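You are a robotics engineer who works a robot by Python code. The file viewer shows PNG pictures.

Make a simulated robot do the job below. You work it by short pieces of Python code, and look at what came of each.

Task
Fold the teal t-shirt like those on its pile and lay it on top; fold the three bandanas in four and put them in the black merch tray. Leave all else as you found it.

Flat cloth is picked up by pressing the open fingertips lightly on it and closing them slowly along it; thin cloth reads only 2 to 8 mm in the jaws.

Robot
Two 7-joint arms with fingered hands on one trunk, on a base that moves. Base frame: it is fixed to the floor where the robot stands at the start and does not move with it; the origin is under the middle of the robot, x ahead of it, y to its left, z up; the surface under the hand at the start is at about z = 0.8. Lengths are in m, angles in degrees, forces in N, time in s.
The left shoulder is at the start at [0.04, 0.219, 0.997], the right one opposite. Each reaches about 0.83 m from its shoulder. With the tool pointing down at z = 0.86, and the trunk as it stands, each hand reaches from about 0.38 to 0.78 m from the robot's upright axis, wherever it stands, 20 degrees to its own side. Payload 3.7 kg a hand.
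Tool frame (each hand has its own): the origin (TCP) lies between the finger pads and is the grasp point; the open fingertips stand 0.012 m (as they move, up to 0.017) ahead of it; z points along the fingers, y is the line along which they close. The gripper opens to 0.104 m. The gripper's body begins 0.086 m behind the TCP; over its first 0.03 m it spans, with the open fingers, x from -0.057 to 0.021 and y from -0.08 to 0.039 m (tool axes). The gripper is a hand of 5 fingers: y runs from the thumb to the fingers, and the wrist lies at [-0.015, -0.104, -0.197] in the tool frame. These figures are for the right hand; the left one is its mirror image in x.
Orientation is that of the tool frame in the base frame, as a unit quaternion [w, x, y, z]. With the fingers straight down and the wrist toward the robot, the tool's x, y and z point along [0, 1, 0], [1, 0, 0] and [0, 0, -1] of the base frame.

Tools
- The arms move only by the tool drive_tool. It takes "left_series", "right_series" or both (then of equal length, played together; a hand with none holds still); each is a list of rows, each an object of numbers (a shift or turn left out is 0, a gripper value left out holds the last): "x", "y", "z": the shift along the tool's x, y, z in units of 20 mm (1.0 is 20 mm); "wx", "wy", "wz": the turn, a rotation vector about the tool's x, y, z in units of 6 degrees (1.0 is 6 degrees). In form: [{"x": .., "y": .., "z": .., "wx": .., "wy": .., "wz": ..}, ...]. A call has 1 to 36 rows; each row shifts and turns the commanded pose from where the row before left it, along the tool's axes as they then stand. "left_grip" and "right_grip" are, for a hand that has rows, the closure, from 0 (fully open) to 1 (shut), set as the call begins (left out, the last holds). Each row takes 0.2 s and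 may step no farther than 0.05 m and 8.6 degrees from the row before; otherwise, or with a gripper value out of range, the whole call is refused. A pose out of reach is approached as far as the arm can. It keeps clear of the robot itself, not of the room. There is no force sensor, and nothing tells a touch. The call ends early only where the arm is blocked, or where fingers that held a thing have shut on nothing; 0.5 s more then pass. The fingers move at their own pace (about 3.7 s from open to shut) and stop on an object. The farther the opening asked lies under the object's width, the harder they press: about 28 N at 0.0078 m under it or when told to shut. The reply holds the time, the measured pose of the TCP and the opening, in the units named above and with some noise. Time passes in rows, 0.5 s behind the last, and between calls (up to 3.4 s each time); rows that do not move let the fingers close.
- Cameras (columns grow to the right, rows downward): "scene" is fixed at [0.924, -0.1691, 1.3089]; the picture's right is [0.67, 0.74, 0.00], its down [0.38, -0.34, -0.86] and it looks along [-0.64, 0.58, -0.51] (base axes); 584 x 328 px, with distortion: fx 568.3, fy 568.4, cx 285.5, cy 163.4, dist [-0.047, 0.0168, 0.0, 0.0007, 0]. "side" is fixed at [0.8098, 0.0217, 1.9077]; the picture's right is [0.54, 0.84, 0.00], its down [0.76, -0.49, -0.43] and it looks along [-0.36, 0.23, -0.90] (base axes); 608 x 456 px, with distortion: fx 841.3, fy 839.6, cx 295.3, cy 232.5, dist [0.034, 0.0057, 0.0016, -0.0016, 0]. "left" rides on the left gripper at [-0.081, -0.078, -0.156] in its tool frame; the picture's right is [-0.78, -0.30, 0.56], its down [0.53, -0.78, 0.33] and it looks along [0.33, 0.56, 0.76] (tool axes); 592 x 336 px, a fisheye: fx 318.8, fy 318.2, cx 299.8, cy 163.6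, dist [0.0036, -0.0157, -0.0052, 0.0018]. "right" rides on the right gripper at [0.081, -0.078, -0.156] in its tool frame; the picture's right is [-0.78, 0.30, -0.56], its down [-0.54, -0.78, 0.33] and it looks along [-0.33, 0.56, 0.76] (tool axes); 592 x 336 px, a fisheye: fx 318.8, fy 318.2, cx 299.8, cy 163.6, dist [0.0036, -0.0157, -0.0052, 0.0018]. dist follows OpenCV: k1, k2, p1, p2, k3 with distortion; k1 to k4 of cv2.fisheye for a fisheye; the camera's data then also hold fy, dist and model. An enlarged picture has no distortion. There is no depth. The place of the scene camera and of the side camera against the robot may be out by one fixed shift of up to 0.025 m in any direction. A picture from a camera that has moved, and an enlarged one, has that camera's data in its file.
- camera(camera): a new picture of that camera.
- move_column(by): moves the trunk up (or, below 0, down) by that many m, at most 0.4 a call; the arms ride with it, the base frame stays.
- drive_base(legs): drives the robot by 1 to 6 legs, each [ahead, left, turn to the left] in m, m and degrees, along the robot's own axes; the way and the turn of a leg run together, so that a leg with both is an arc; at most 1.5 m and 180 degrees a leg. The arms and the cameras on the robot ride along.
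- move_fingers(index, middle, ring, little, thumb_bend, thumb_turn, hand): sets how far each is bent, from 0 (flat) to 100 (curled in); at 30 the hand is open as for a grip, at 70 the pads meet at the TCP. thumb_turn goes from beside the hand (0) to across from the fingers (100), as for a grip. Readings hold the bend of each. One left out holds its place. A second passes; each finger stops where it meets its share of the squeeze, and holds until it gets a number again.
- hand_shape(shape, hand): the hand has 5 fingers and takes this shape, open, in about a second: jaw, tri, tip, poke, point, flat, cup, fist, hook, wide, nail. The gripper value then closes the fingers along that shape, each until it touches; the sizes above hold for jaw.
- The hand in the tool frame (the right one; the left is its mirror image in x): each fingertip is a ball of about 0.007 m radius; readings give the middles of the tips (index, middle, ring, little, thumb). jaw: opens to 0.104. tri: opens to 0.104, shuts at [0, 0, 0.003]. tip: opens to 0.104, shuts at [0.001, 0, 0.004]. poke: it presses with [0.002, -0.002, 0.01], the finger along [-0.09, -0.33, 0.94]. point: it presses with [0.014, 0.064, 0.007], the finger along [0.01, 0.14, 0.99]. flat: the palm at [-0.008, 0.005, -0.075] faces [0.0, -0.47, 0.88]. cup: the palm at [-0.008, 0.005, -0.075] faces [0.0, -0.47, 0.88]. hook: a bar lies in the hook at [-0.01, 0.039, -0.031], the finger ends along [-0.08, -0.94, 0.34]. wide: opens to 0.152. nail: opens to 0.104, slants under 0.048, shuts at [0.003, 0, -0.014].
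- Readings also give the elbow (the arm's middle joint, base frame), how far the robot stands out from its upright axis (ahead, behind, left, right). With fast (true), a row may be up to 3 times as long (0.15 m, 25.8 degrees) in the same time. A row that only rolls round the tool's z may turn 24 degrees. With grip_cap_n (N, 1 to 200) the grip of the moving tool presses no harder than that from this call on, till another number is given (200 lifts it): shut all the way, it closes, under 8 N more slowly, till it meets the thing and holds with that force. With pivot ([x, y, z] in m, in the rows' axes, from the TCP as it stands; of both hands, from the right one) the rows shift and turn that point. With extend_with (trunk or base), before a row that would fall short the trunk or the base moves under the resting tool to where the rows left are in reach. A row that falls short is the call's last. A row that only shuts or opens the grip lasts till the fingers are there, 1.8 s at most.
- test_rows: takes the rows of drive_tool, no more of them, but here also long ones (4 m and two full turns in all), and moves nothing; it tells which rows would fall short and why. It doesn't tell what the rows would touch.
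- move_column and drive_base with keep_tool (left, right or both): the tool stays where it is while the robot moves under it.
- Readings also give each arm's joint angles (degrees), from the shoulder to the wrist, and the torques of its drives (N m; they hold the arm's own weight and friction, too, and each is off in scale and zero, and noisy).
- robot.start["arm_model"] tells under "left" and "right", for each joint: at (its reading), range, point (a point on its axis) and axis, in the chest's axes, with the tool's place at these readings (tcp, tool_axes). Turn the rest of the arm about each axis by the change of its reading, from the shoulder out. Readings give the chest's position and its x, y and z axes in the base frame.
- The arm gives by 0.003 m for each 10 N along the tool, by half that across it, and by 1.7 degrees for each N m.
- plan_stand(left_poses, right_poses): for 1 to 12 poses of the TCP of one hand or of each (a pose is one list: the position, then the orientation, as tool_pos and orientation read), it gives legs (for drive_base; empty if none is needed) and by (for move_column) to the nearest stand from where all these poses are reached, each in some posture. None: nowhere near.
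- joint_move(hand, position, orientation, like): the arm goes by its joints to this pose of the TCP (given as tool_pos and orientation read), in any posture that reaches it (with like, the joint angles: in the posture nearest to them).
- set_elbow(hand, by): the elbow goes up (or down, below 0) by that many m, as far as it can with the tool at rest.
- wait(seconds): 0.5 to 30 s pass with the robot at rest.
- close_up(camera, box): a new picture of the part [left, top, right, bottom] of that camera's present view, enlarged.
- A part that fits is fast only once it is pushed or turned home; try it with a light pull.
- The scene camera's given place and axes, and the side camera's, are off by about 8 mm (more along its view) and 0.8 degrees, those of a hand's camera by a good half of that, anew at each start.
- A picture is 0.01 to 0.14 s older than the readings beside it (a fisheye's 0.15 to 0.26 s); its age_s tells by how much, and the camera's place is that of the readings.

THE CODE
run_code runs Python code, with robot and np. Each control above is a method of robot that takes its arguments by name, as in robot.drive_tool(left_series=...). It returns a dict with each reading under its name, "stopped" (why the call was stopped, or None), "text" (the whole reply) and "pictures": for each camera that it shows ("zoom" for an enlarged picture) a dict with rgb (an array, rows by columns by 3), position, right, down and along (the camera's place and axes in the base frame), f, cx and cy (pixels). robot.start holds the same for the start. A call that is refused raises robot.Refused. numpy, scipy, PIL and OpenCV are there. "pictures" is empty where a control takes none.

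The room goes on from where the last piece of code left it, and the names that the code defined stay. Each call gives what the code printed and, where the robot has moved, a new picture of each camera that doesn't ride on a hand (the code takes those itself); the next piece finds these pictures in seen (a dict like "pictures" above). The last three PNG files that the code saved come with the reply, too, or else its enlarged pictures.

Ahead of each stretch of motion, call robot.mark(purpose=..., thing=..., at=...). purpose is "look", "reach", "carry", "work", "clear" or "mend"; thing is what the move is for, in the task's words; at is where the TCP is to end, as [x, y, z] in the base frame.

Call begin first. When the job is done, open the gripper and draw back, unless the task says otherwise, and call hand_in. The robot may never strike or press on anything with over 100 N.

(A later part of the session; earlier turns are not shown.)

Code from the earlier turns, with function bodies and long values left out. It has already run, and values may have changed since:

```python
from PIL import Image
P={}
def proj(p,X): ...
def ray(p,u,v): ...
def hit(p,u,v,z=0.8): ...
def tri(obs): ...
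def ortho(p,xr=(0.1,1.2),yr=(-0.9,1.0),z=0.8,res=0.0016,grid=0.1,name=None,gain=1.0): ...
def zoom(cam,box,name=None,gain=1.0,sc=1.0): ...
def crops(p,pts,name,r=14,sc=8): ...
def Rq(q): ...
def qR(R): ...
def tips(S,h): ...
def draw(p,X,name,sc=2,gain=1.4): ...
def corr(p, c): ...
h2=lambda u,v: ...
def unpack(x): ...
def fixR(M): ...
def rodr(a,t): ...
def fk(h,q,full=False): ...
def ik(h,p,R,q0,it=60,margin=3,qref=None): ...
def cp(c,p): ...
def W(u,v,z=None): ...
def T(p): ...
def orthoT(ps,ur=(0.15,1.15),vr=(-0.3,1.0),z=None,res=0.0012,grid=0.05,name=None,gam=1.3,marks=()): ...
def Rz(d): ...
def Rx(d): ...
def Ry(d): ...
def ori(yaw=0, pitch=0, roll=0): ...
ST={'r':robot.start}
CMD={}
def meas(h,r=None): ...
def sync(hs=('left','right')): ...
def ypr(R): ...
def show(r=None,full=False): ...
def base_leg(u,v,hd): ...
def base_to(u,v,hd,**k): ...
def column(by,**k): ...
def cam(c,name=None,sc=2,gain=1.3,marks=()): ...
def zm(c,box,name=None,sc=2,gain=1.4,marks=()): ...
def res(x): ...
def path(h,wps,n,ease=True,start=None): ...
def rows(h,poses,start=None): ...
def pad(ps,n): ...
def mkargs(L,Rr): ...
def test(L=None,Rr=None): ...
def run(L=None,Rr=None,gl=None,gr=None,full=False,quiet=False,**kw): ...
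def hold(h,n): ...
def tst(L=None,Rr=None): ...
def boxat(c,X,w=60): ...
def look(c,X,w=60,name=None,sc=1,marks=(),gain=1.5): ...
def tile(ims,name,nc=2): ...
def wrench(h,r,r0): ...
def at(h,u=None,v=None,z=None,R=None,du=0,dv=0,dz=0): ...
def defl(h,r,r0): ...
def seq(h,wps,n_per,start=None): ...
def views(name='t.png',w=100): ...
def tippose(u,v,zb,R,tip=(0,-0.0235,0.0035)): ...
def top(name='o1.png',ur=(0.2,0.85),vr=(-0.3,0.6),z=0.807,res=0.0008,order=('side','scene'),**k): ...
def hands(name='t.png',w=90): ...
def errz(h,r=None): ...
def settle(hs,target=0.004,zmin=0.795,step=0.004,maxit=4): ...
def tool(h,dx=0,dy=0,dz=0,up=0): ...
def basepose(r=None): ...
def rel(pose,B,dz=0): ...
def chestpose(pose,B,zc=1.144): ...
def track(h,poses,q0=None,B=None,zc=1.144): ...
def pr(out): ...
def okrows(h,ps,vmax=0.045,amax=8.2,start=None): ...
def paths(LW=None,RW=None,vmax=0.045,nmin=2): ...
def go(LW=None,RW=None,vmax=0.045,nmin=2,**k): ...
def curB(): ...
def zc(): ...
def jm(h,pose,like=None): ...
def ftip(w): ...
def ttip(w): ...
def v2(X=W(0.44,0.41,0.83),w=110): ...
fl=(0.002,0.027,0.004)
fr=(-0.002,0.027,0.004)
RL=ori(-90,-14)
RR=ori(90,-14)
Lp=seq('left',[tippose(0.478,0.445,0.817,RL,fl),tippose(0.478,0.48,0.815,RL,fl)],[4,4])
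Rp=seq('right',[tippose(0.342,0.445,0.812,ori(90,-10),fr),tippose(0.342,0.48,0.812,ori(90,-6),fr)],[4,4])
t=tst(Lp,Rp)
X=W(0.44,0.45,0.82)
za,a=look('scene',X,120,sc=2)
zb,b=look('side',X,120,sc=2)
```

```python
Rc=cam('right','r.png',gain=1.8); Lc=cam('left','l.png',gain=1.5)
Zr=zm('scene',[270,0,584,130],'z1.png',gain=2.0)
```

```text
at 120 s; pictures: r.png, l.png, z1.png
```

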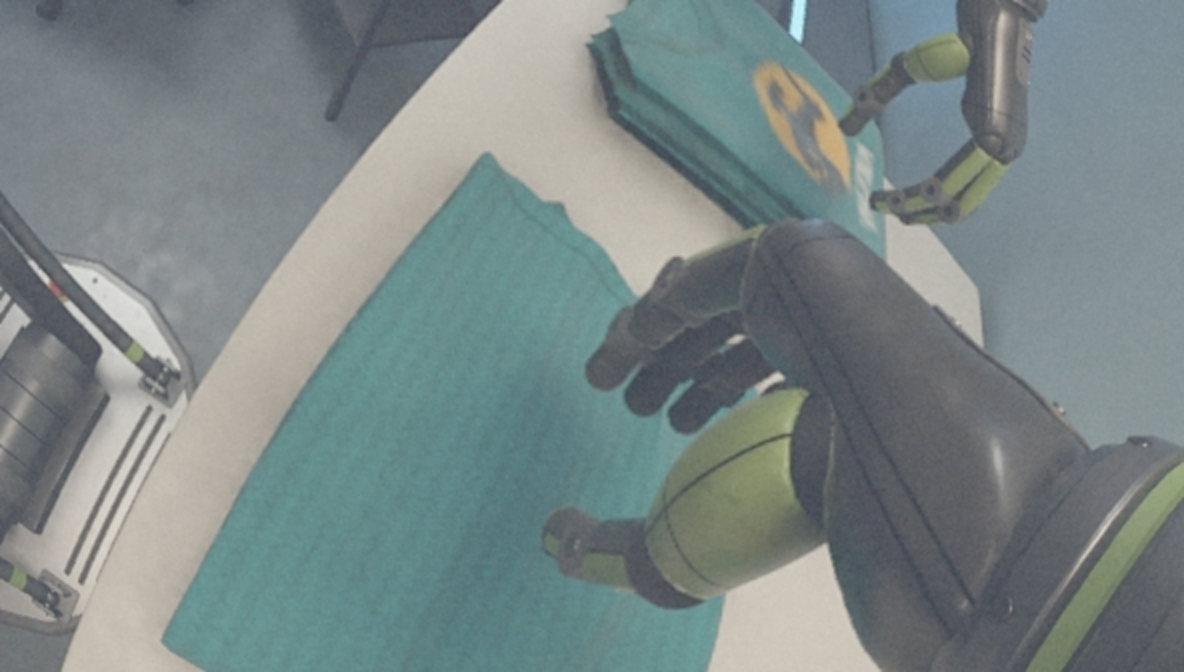

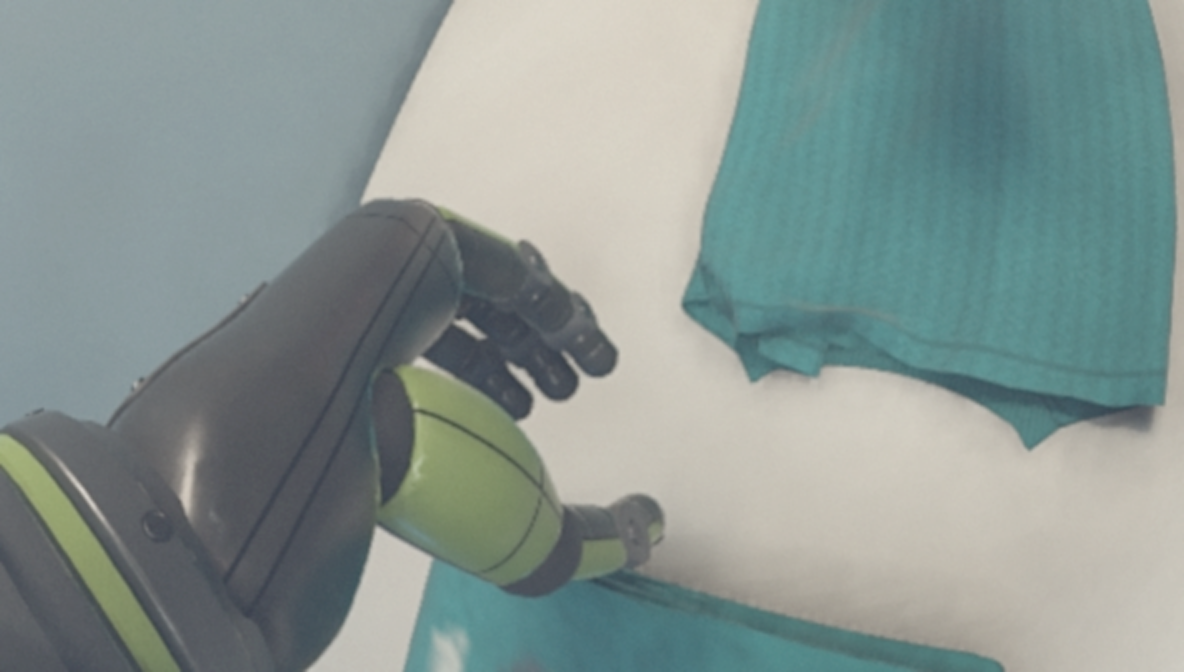

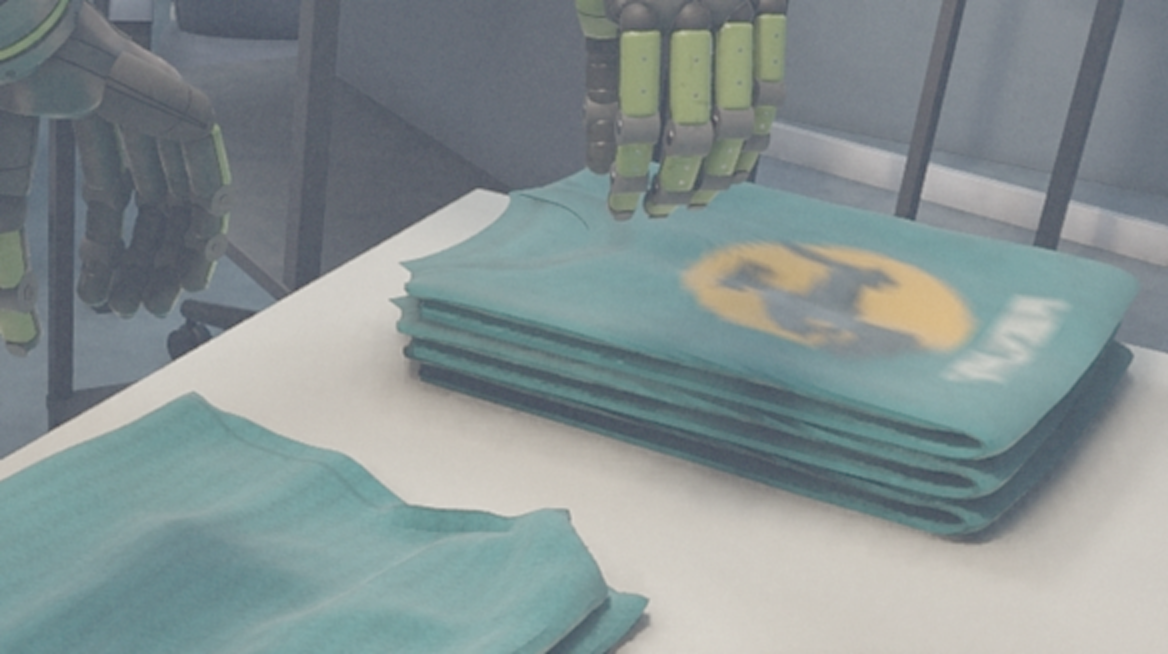

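```python
print('desk foot',T(hit(Rc,*h2(330,120),0)),'castor',T(hit(Rc,*h2(45,18),0)))
k=dict(ur=(0.25,0.65),vr=(0.35,0.6),res=0.0005)
tile([orthoT(Lc,z=0.809,**k),orthoT(Lc,z=0.825,**k)],'o1.png')
def pair(u,v,z,yaw,pitch):
    """poses of both hands holding the packet; frame G at the middle of the pinches"""
    G=ori(yaw,pitch); c=W(u,v,z); out={}
    for h,(off,dy) in OFF.items():
        out[h]=(c+G@np.array(off),G@Rz(-dy))
    return out
G0=(0.433,0.451,0.825,86,0)
def setoff(pl,pr_):
    G=ori(G0[3],G0[4]); c=W(*G0[:3])
    return {'left':(G.T@(pl[0]-c),pl[1]-G0[3]),'right':(G.T@(pr_[0]-c),pr_[1]-G0[3])}
OFF=setoff((W(0.338,0.455,0.827),70),(W(0.527,0.450,0.822),92)); print(OFF)
for B in [(0.05,0.06,40),(0.03,0.08,35),(0.05,0.03,45)]:
    seqp=[pair(*G0),pair(0.43,0.43,0.95,80,10),pair(0.43,0.42,1.1,70,25),pair(0.45,0.42,1.25,B[2]+10,40),pair(0.47,0.42,1.27,B[2],45)]
    print(B)
    for h in ['left','right']:
        o=track(h,[s[h] for s in seqp],B=B); pr(o)
for B in [(-0.05,0.62,15),(-0.1,0.66,10),(-0.08,0.7,5)]:
    seqp=[pair(0.6,0.76,1.27,B[2],45),pair(0.70,0.76,1.2,0,45),pair(0.55,0.76,1.08,0,45),pair(0.4,0.76,0.92,0,40),pair(0.32,0.76,0.90,0,-10)]
    print(B)
    for h in ['left','right']:
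        o=track(h,[s[h] for s in seqp],B=B,q0=[40,50,-40,90,30,-60,30]); pr(o)
```

```text
desk foot [0.018  1.0955 0.    ] castor [-0.7316  0.8846  0.    ]
{'left': (array([ 0.095 , -0.0026, -0.002 ]), -16), 'right': (array([-0.0938,  0.0056,  0.003 ]), 6)}
(0.05, 0.06, 40)
    m14(j6) | m5(j6) | m9(j6) | m26(j4) | m30(j4)
    m37(j2) | m51(j2) | m41(j4) | m34(j4) | m29(j6)
(0.03, 0.08, 35)
    m11(j6) | m3(j6) | m8(j6) | m25(j4) | m30(j4)
    m31(j2) | m47(j2) | m45(j4) | m36(j4) | m28(j6)
(0.05, 0.03, 45)
    m19(j6) | m10(j6) | m12(j6) | m29(j6) | m35(j4)
    m39(j2) | m53(j2) | m41(j4) | m37(j4) | m34(j6)
(-0.05, 0.62, 15)
    m41(j2) | m32(j2) | m41(j4) | m15(j4) | m22(j4)
    m42(j6) | m39(j2) | m22(j6) | m15(j6) | X30(j2)
(-0.1, 0.66, 10)
    m38(j2) | m25(j2) | m48(j4) | m20(j4) | m28(j4)
    m40(j2) | m32(j2) | m36(j6) | m20(j4) | m1(j6)
(-0.08, 0.7, 5)
    m43(j2) | m35(j2) | m38(j4) | m13(j4) | m19(j4)
    m40(j2) | m33(j2) | m37(j4) | m16(j4) | m1(j6)
at 120 s; pictures: o1.png
```

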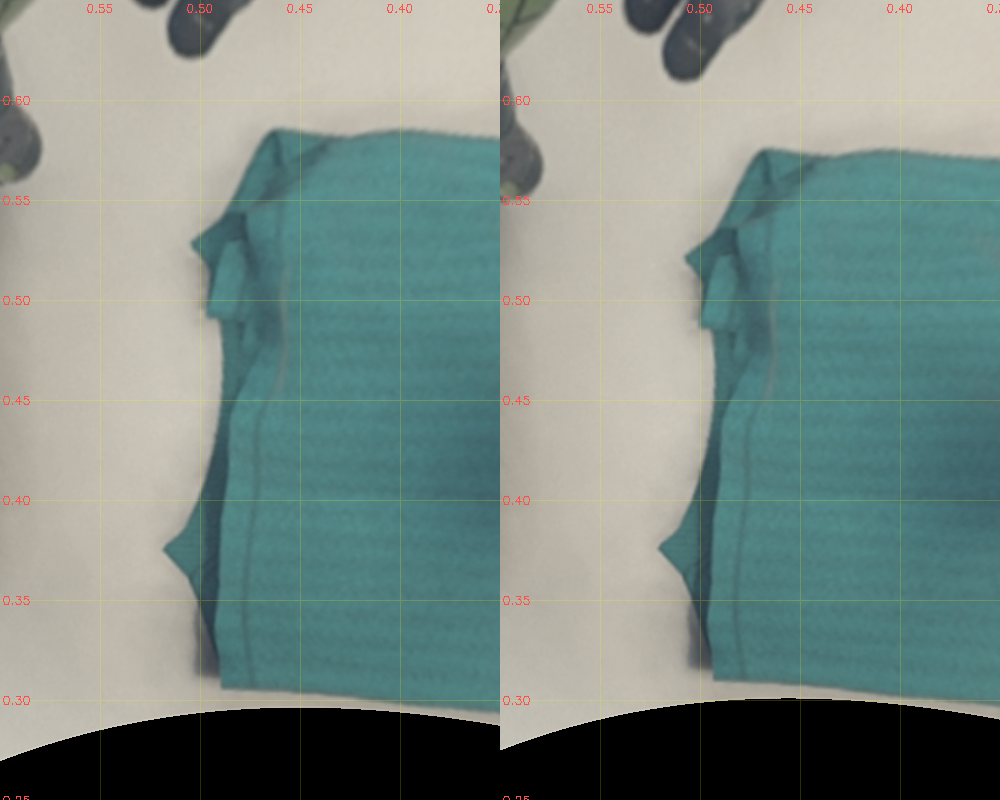

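```python
pts_=[W(0.018,1.095,z) for z in [0,0.2,0.4,0.6,0.7,0.8,0.9,1.0]]
Zr=zm('scene',[230,0,480,140],None)
tile([draw(Zr,pts_,None,2,2.4),draw(Rc,pts_,None,2,2.2)],'t.png',1)
draw(cp('scene',P['scene']),pts_,'z1.png',2,2.4);
```

```text
at 120 s; pictures: t.png, z1.png
```

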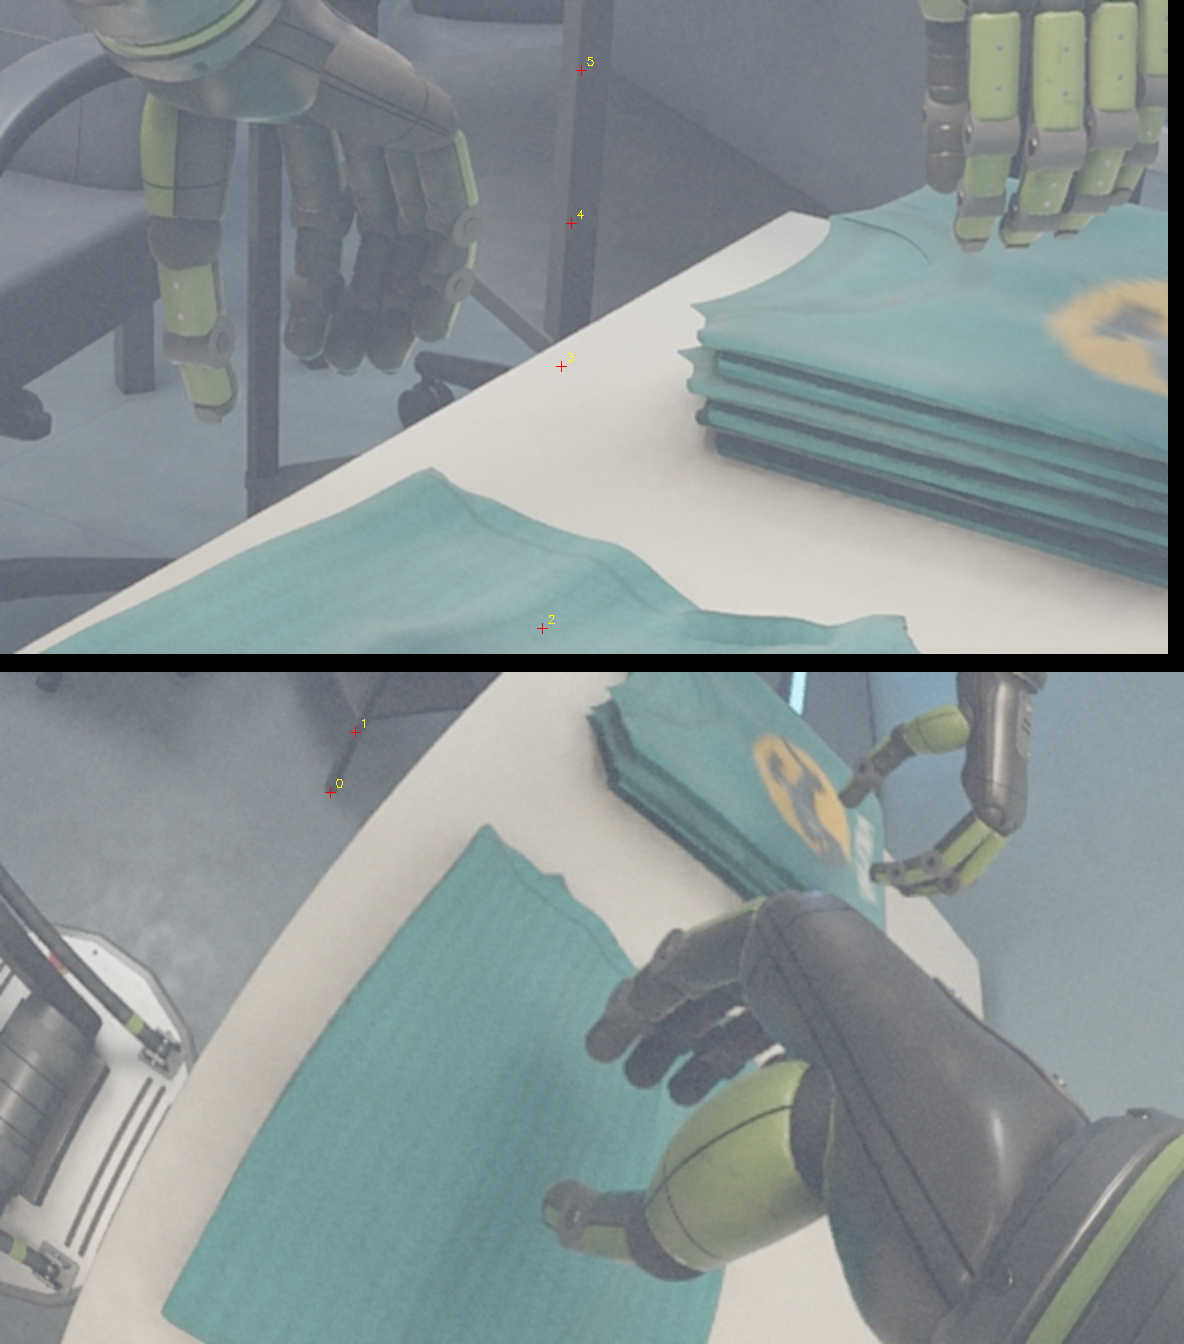

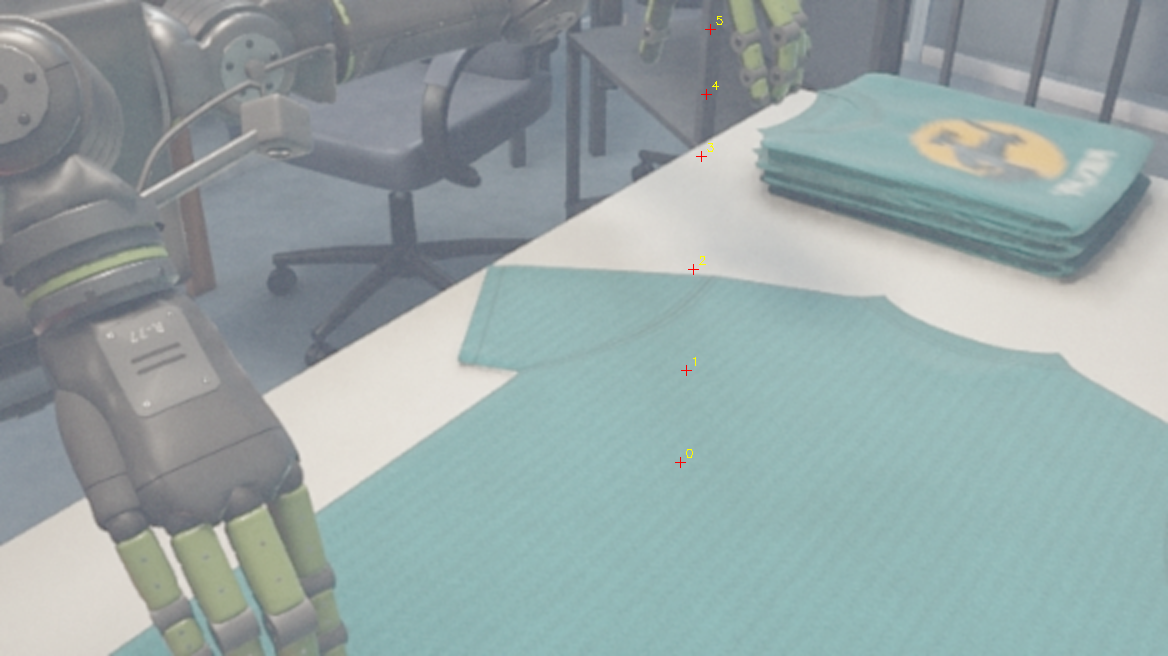

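```python
robot.mark(purpose='reach',thing='teal t-shirt',at=list(W(0.338,0.455,0.83)))
r=base_to(0.045,0.03,45)
OFF=setoff((W(0.336,0.453,0.827),72),(W(0.529,0.447,0.822),92))
PG=pair(*G0)
up=lambda ps,dz:(ps[0]+[0,0,dz],ps[1])
r=go([(W(0.27,0.53,0.94),ori(40)),up(PG['left'],0.06),up(PG['left'],0.028)],[(W(0.45,0.40,0.94),ori(105)),up(PG['right'],0.06),up(PG['right'],0.028)],vmax=0.04,gl=0.52,gr=0.52,full=True); rfree=r
v2(W(0.44,0.46,0.83))
```

```text
t 123.0 stop None base uv [0.046  0.0386] hd 45.3 chest z 1.1443
  left [0.1622 0.6305 0.9699] [-5.4 -0.1  0.1] w 0.0393 tipz [0.9587 0.9591 0.9628 0.9749 0.9598] err [0. 0. 0.]
  right [0.2593 0.3615 0.959 ] [134.5  -0.3   0. ] w 0.0391 tipz [0.9474 0.9473 0.9519 0.9641 0.9493] err [0. 0. 0.]
t 126.8 stop None base uv [0.046  0.0385] hd 45.3 chest z 1.1441
  left [0.3367 0.4527 0.8563] [71.9  0.1 -0.1] w 0.0478 tipz [0.8453 0.8454 0.8494 0.8609 0.8459] err [ 0.7 -0.3  1.3]
    q [72.6, 25.5, -85.8, 104.5, 37.6, -99.3, 101.8] tau [14.52, 0.32, 6.23, 0.74, -0.78, -0.07, -0.1] bend [51.0, 51.0, 51.0, 51.0, 52.0, 100.0] elb [0.0321 0.5    1.0581]
  right [0.5297 0.4459 0.8501] [91.9 -0.1  0.2] w 0.0478 tipz [0.8394 0.8399 0.8441 0.8554 0.84  ] err [ 0.7 -1.1  0.1]
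    q [74.0, 20.4, -78.0, 61.2, 79.5, -51.5, -9.3] tau [22.22, 0.77, 5.96, 0.95, 0.02, 1.01, -0.03] bend [51.0, 51.0, 51.0, 51.0, 52.0, 100.0] elb [0.4998 0.0504 1.065 ]
at 127 s; pictures: scene, side, t.png
```

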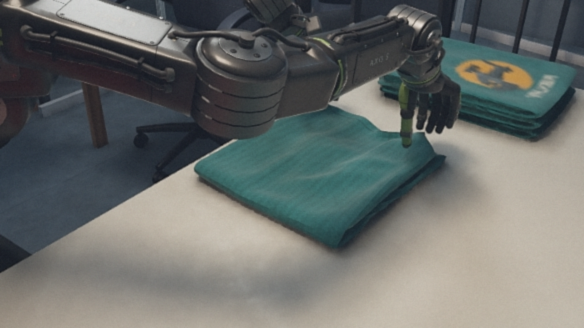

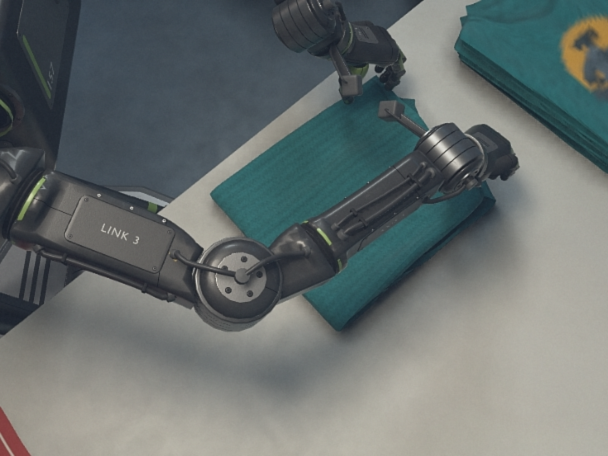

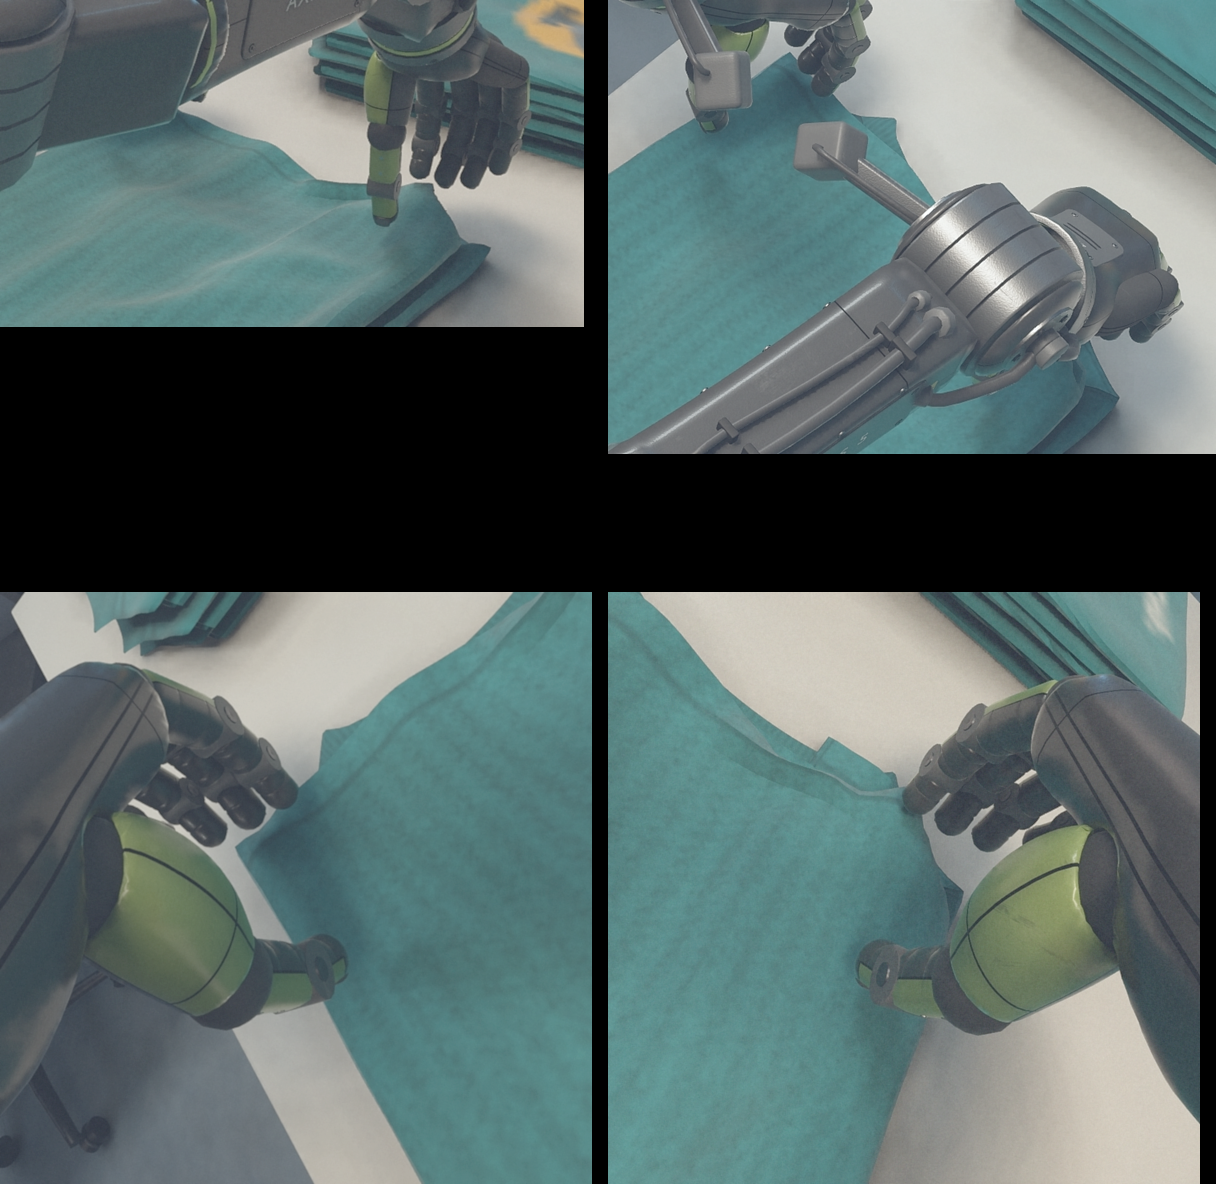

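```python
def landing(h,z,half=0.08,res=0.0003,p=None):
    p=p or look(h,CMD[h][0]-[0,0,0.01],150)[0]; c=T(meas(h)[0]); tp=T(tips(ST['r'],h))
    return orthoT(p,(c[0]-half,c[0]+half),(c[1]-half,c[1]+half),z=z,res=res,grid=0.02,marks=[tp[i] for i in (0,1,2,4)],gam=1.6)
tile([landing('left',0.829),landing('right',0.821)],'t.png')
```

```text
at 127 s; pictures: t.png
```

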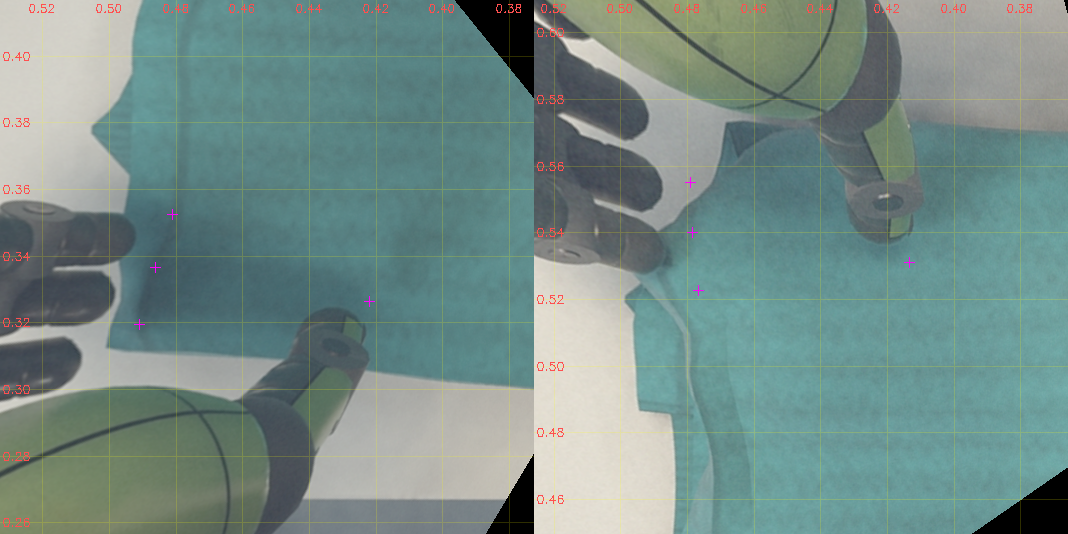

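```python
r=run(path('left',[at('left',z=0.824,R=ori(72,-2))],5),path('right',[at('right',dv=0.002,z=0.818,R=ori(92,-2))],5))
settle(['left','right'],target=0.005); r=ST['r']; print(wrench('left',r,rfree),wrench('right',r,rfree),CMD['left'][0][2],CMD['right'][0][2]); print(r['left_fingertips'],r['right_fingertips']); hands(w=130)
```

```text
t 128.2 stop None base uv [0.046  0.0385] hd 45.3 chest z 1.1441
  left [0.3365 0.4524 0.8254] [71.9 -2.1  0.1] w 0.0481 tipz [0.8131 0.8134 0.8174 0.8288 0.8163] err [ 0.5 -0.6  1.4]
  right [0.5291 0.4478 0.8194] [91.7 -1.6  0.3] w 0.0481 tipz [0.8079 0.8084 0.8126 0.8237 0.8102] err [ 0.1 -1.2  1.4]
t 129.8 stop None base uv [0.046  0.0385] hd 45.3 chest z 1.1441
  left [0.3366 0.4526 0.8232] [71.9 -1.8  0. ] w 0.0501 tipz [0.8111 0.8122 0.8153 0.8267 0.8139] err [ 0.6 -0.4  4.6]
  right [0.5294 0.4483 0.8176] [92.  -1.5  0.2] w 0.0495 tipz [0.806  0.8066 0.8109 0.8221 0.8083] err [ 0.4 -0.7  4.9]
[-0.3  0.7  6.8] [ 0.1 -1.3  8.7] 0.8186000000000002 0.8127000000000002
[[-0.0063, 0.0318, 0.0041], [0.0108, 0.0316, 0.003], [0.0283, 0.031, -0.0001], [0.0425, 0.0338, -0.0116], [0.0003, -0.0325, 0.0033]] [[0.0065, 0.0318, 0.0038], [-0.0116, 0.0322, 0.0031], [-0.0266, 0.0323, -0.0012], [-0.0433, 0.0343, -0.0125], [-0.0001, -0.0336, 0.0032]]
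at 130 s; pictures: scene, side, t.png
```

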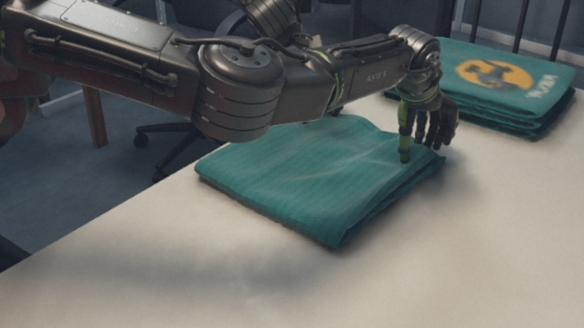

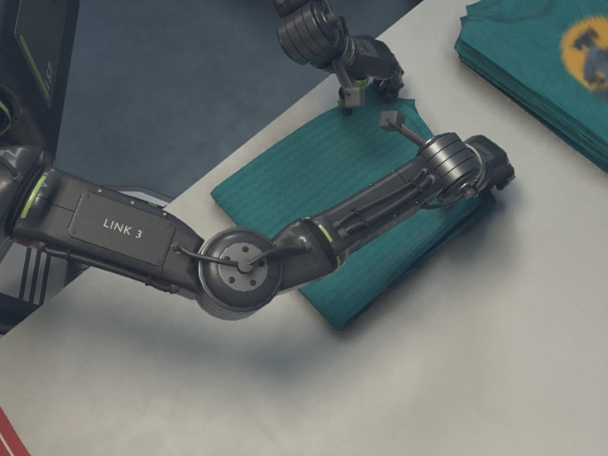

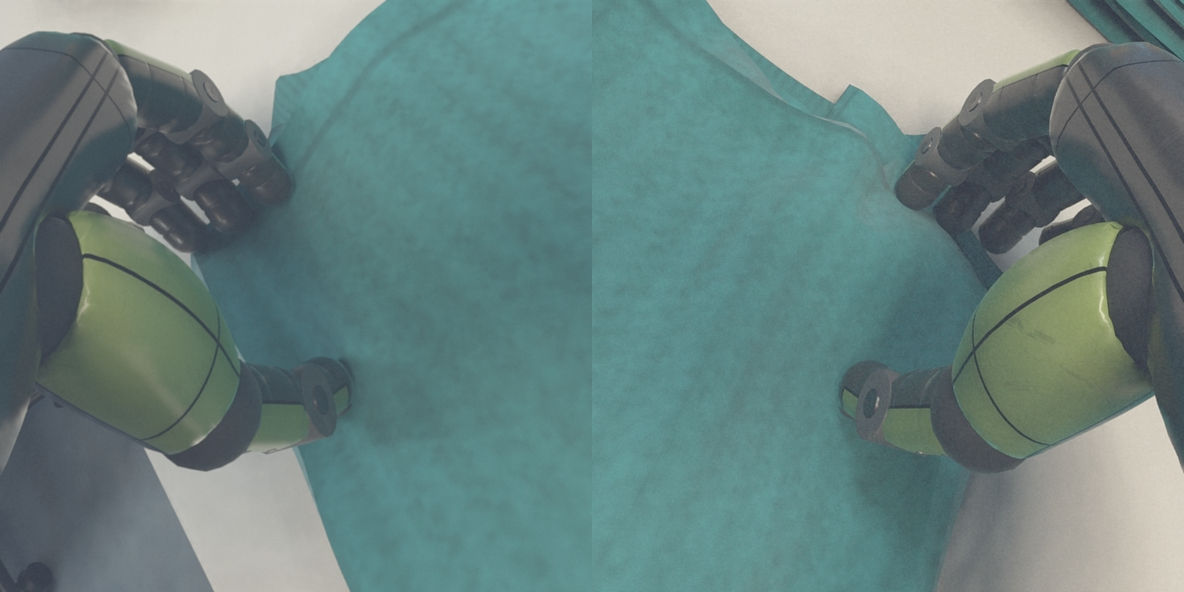

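```python
r=run(pad(seq('left',[tool('left',dy=-0.021)],8),11),pad(seq('right',[tool('right',dy=-0.021)],8),11),gl=1,gr=1)
robot.mark(purpose='carry',thing='teal t-shirt',at=list(W(0.41,0.77,0.9)))
r=run(seq('left',[at('left',dv=-0.012,z=0.875)],5),seq('right',[at('right',dv=-0.012,z=0.869)],5))
print(r['left_fingertips'],r['right_fingertips'])
v2(W(0.46,0.43,0.84),w=100)
```

```text
t 132.7 stop None base uv [0.046  0.0385] hd 45.3 chest z 1.1452
  left [0.3309 0.4327 0.8235] [71.9 -1.8  0. ] w 0.0039 tipz [0.8124 0.8126 0.8163 0.8283 0.8147] err [ 1.4 -0.3  4.2]
  right [0.529  0.4283 0.8179] [92.  -1.4  0. ] w 0.0055 tipz [0.8072 0.8057 0.8104 0.8224 0.8096] err [-0.7  0.3  4.5]
t 134.5 stop None base uv [0.046  0.0385] hd 45.3 chest z 1.1441
  left [0.3306 0.4208 0.8754] [71.9 -2.   0.2] w 0.0012 tipz [0.8627 0.8631 0.8676 0.8805 0.8663] err [ 1.  -0.3  0.4]
  right [0.5307 0.4147 0.8693] [91.9 -1.8  0.1] w 0.0041 tipz [0.8586 0.8559 0.8614 0.8737 0.8607] err [ 0.9 -1.4  0.3]
[[-0.0081, 0.0094, 0.0053], [0.0097, 0.0094, 0.005], [0.0283, 0.0002, 0.0009], [0.042, 0.0021, -0.012], [-0.0017, -0.0069, 0.0023]] [[0.0071, 0.0121, 0.0033], [-0.0103, 0.0089, 0.0061], [-0.0286, 0.0048, 0.0007], [-0.0419, 0.0068, -0.0117], [0.0015, -0.006, 0.0018]]
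at 136 s; pictures: scene, side, t.png
```

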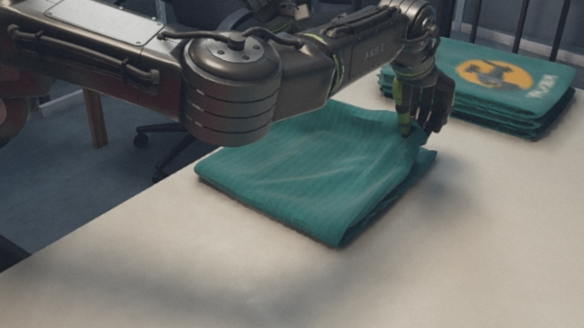

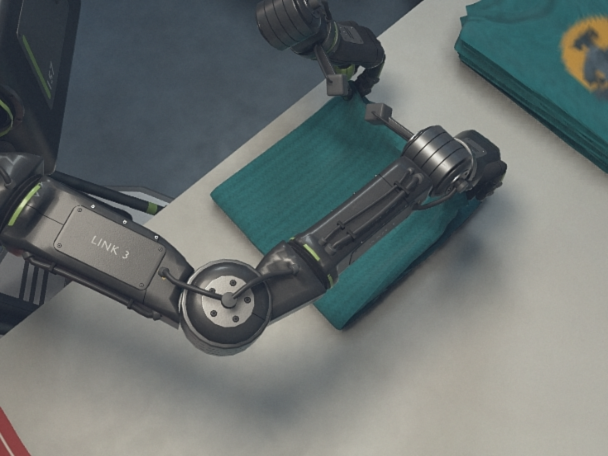

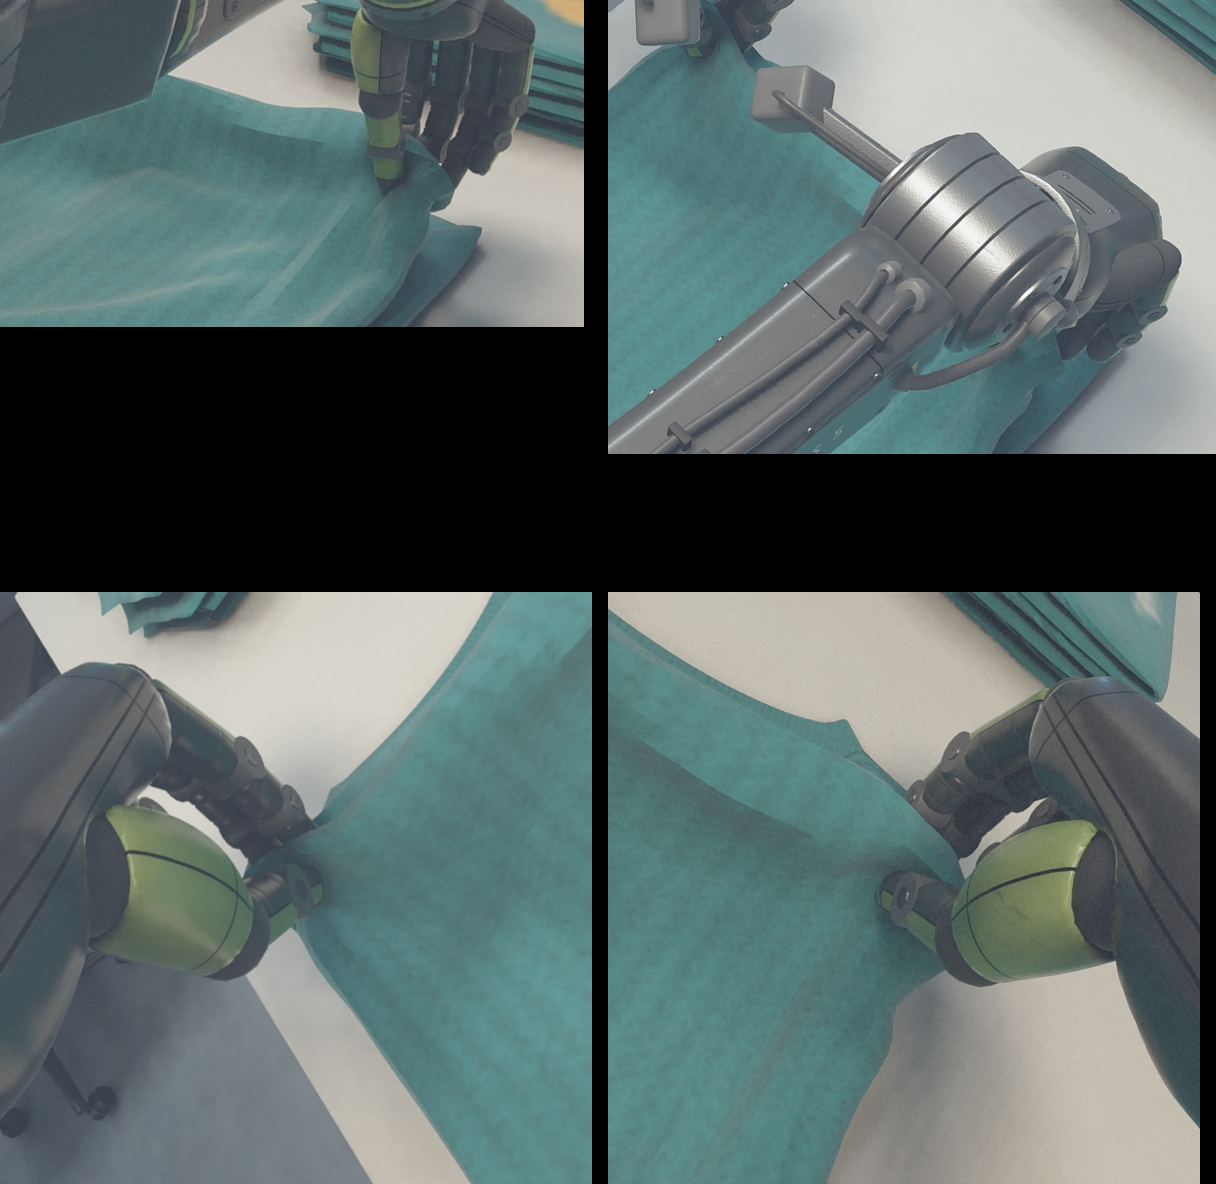

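```python
za,a=look('scene',W(0.55,0.44,0.84),45,sc=1); zb,b=look('side',W(0.56,0.42,0.83),45,sc=1); zc_,c=look('side',W(0.34,0.44,0.85),45,sc=1)
zd,d=look('right',W(0.36,0.45,0.85),80,sc=1); ze,e_=look('left',W(0.5,0.45,0.85),80,sc=1); zf,f_=look('scene',W(0.33,0.44,0.84),45,sc=1)
tile([a,b,c,f_,d,e_],'t.png')
```

```text
at 137 s; pictures: t.png
```

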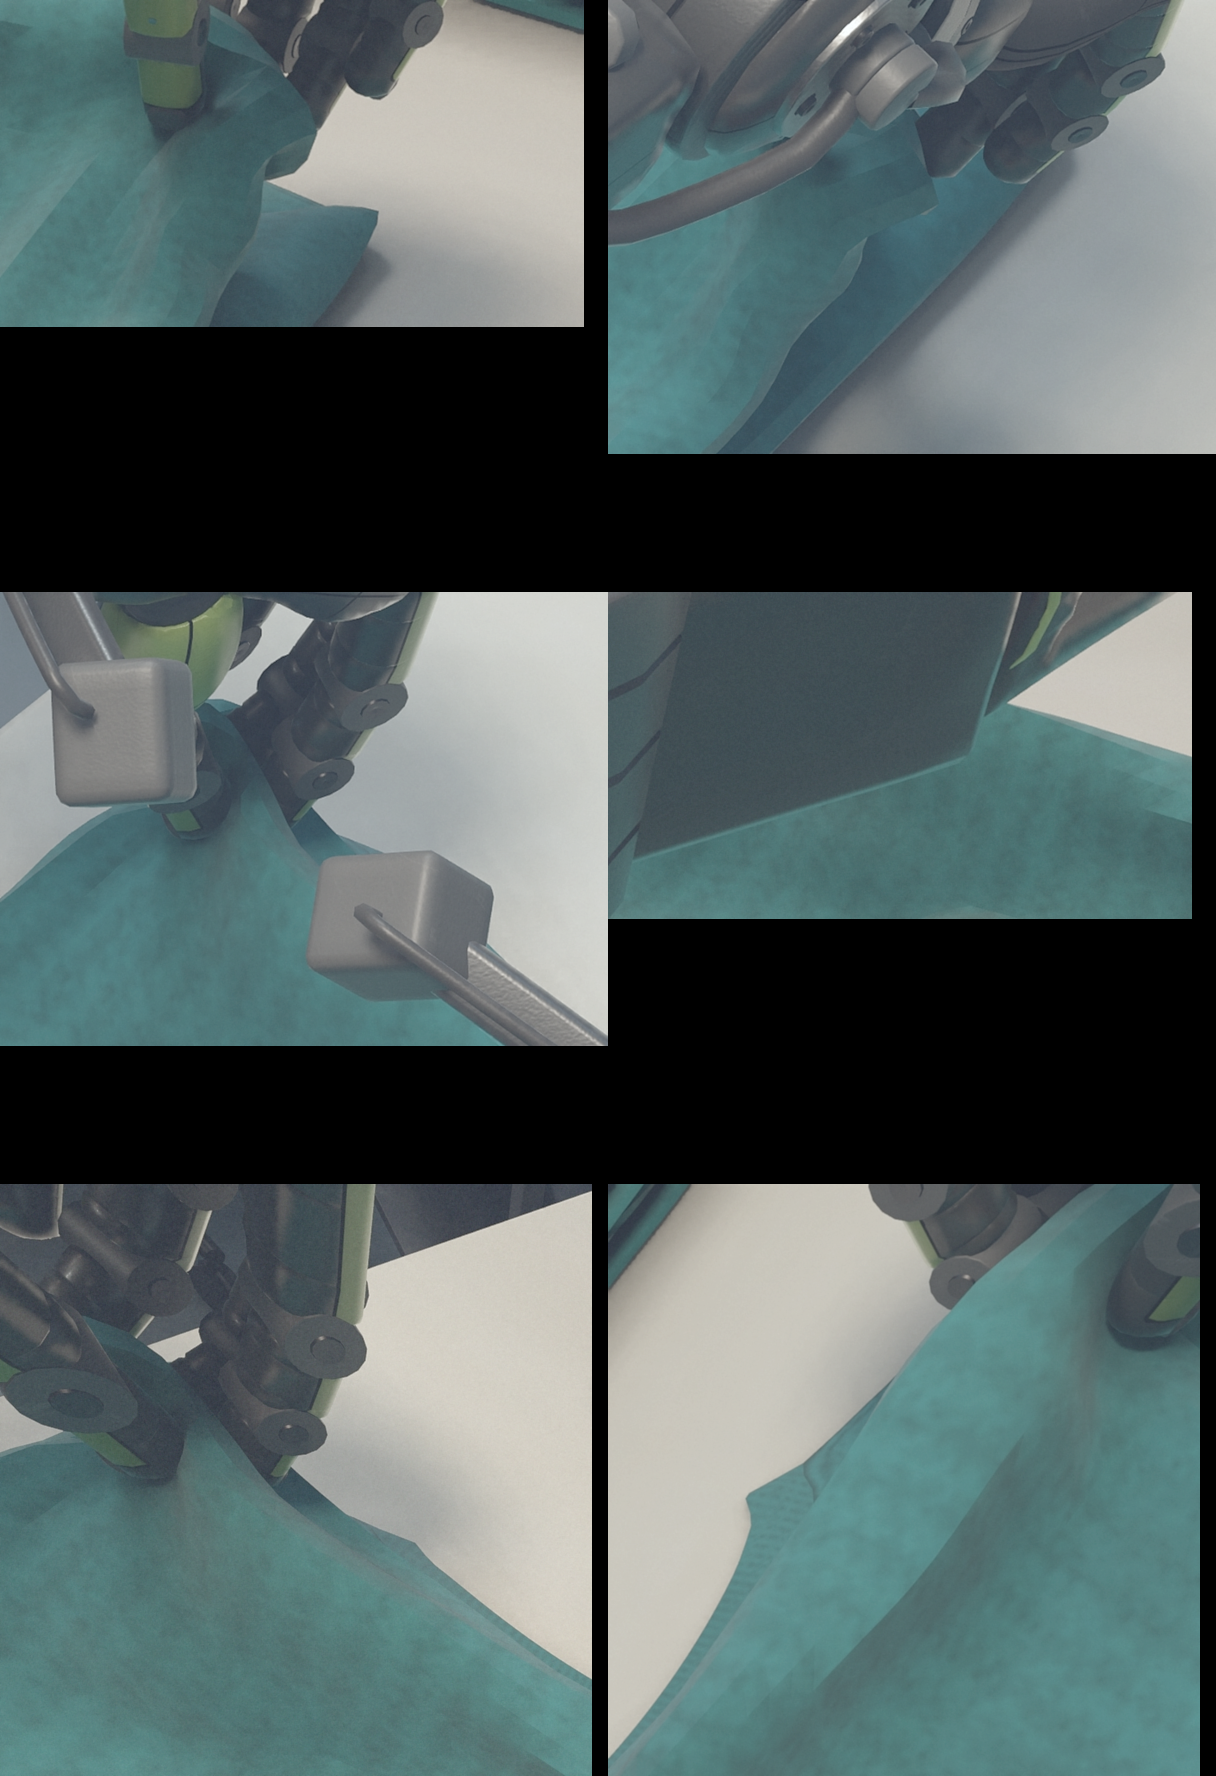

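```python
zl,l_=look('left',CMD['left'][0],150); zr,r_=look('right',CMD['right'][0],150)
tile([l_,r_],'t.png')
print('far tip',(lambda o:(T(o[0]),o[1]))(tri([(ze,140,313),(zr,845-608,720-592)])))
print('near tip',(lambda o:(T(o[0]),o[1]))(tri([(zd,415,359),(zl,329,790-592)])))
for z in [0.81,0.82,0.83,0.84]: print(z,T(hit(za,378,210,z)))
```

```text
far tip (array([0.4959, 0.4924, 0.8139]), [0.0004, 0.0004])
near tip (array([0.3473, 0.4793, 0.8031]), [0.0002, 0.0002])
0.81 [0.5579 0.4834 0.81  ]
0.82 [0.5641 0.4664 0.82  ]
0.83 [0.5704 0.4494 0.83  ]
0.84 [0.5767 0.4324 0.84  ]
at 137 s; pictures: t.png
```

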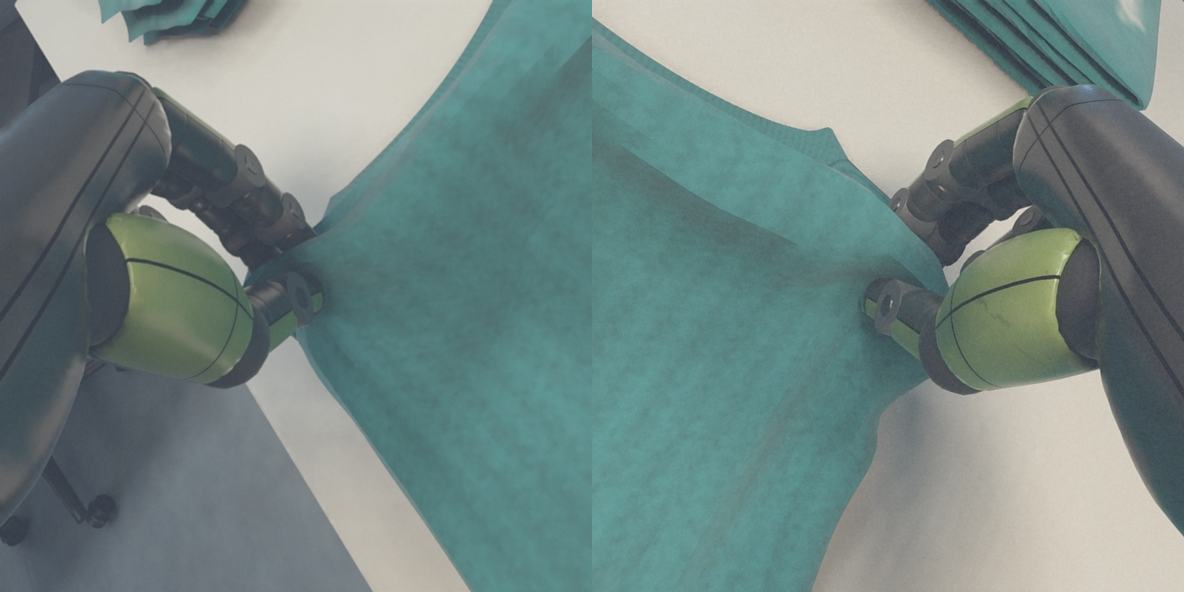

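```python
r=run(seq('left',[at('left',dv=-0.012,z=0.915)],4),seq('right',[at('right',dv=-0.012,z=0.909)],4))
zl,l_=look('left',CMD['left'][0],150); zr,r_=look('right',CMD['right'][0],150)
za,a=look('scene',W(0.5,0.43,0.85),100,sc=1); zb,b=look('side',W(0.42,0.42,0.85),100,sc=1)
tile([l_,r_,a,b,draw(cam('left'),[],None,1),draw(cam('right'),[],None,1)],'t.png')
```

```text
t 138.6 stop None base uv [0.046  0.0385] hd 45.3 chest z 1.144
  left [0.3304 0.4081 0.9153] [71.9 -2.   0.3] w 0.0012 tipz [0.9026 0.903  0.9076 0.9205 0.9062] err [ 0.9 -0.9  0.3]
  right [0.5305 0.4028 0.9091] [91.9 -1.9  0.1] w 0.0041 tipz [0.8984 0.8957 0.9012 0.9135 0.9005] err [ 0.8 -1.2  0.1]
at 139 s; pictures: scene, side, t.png
```

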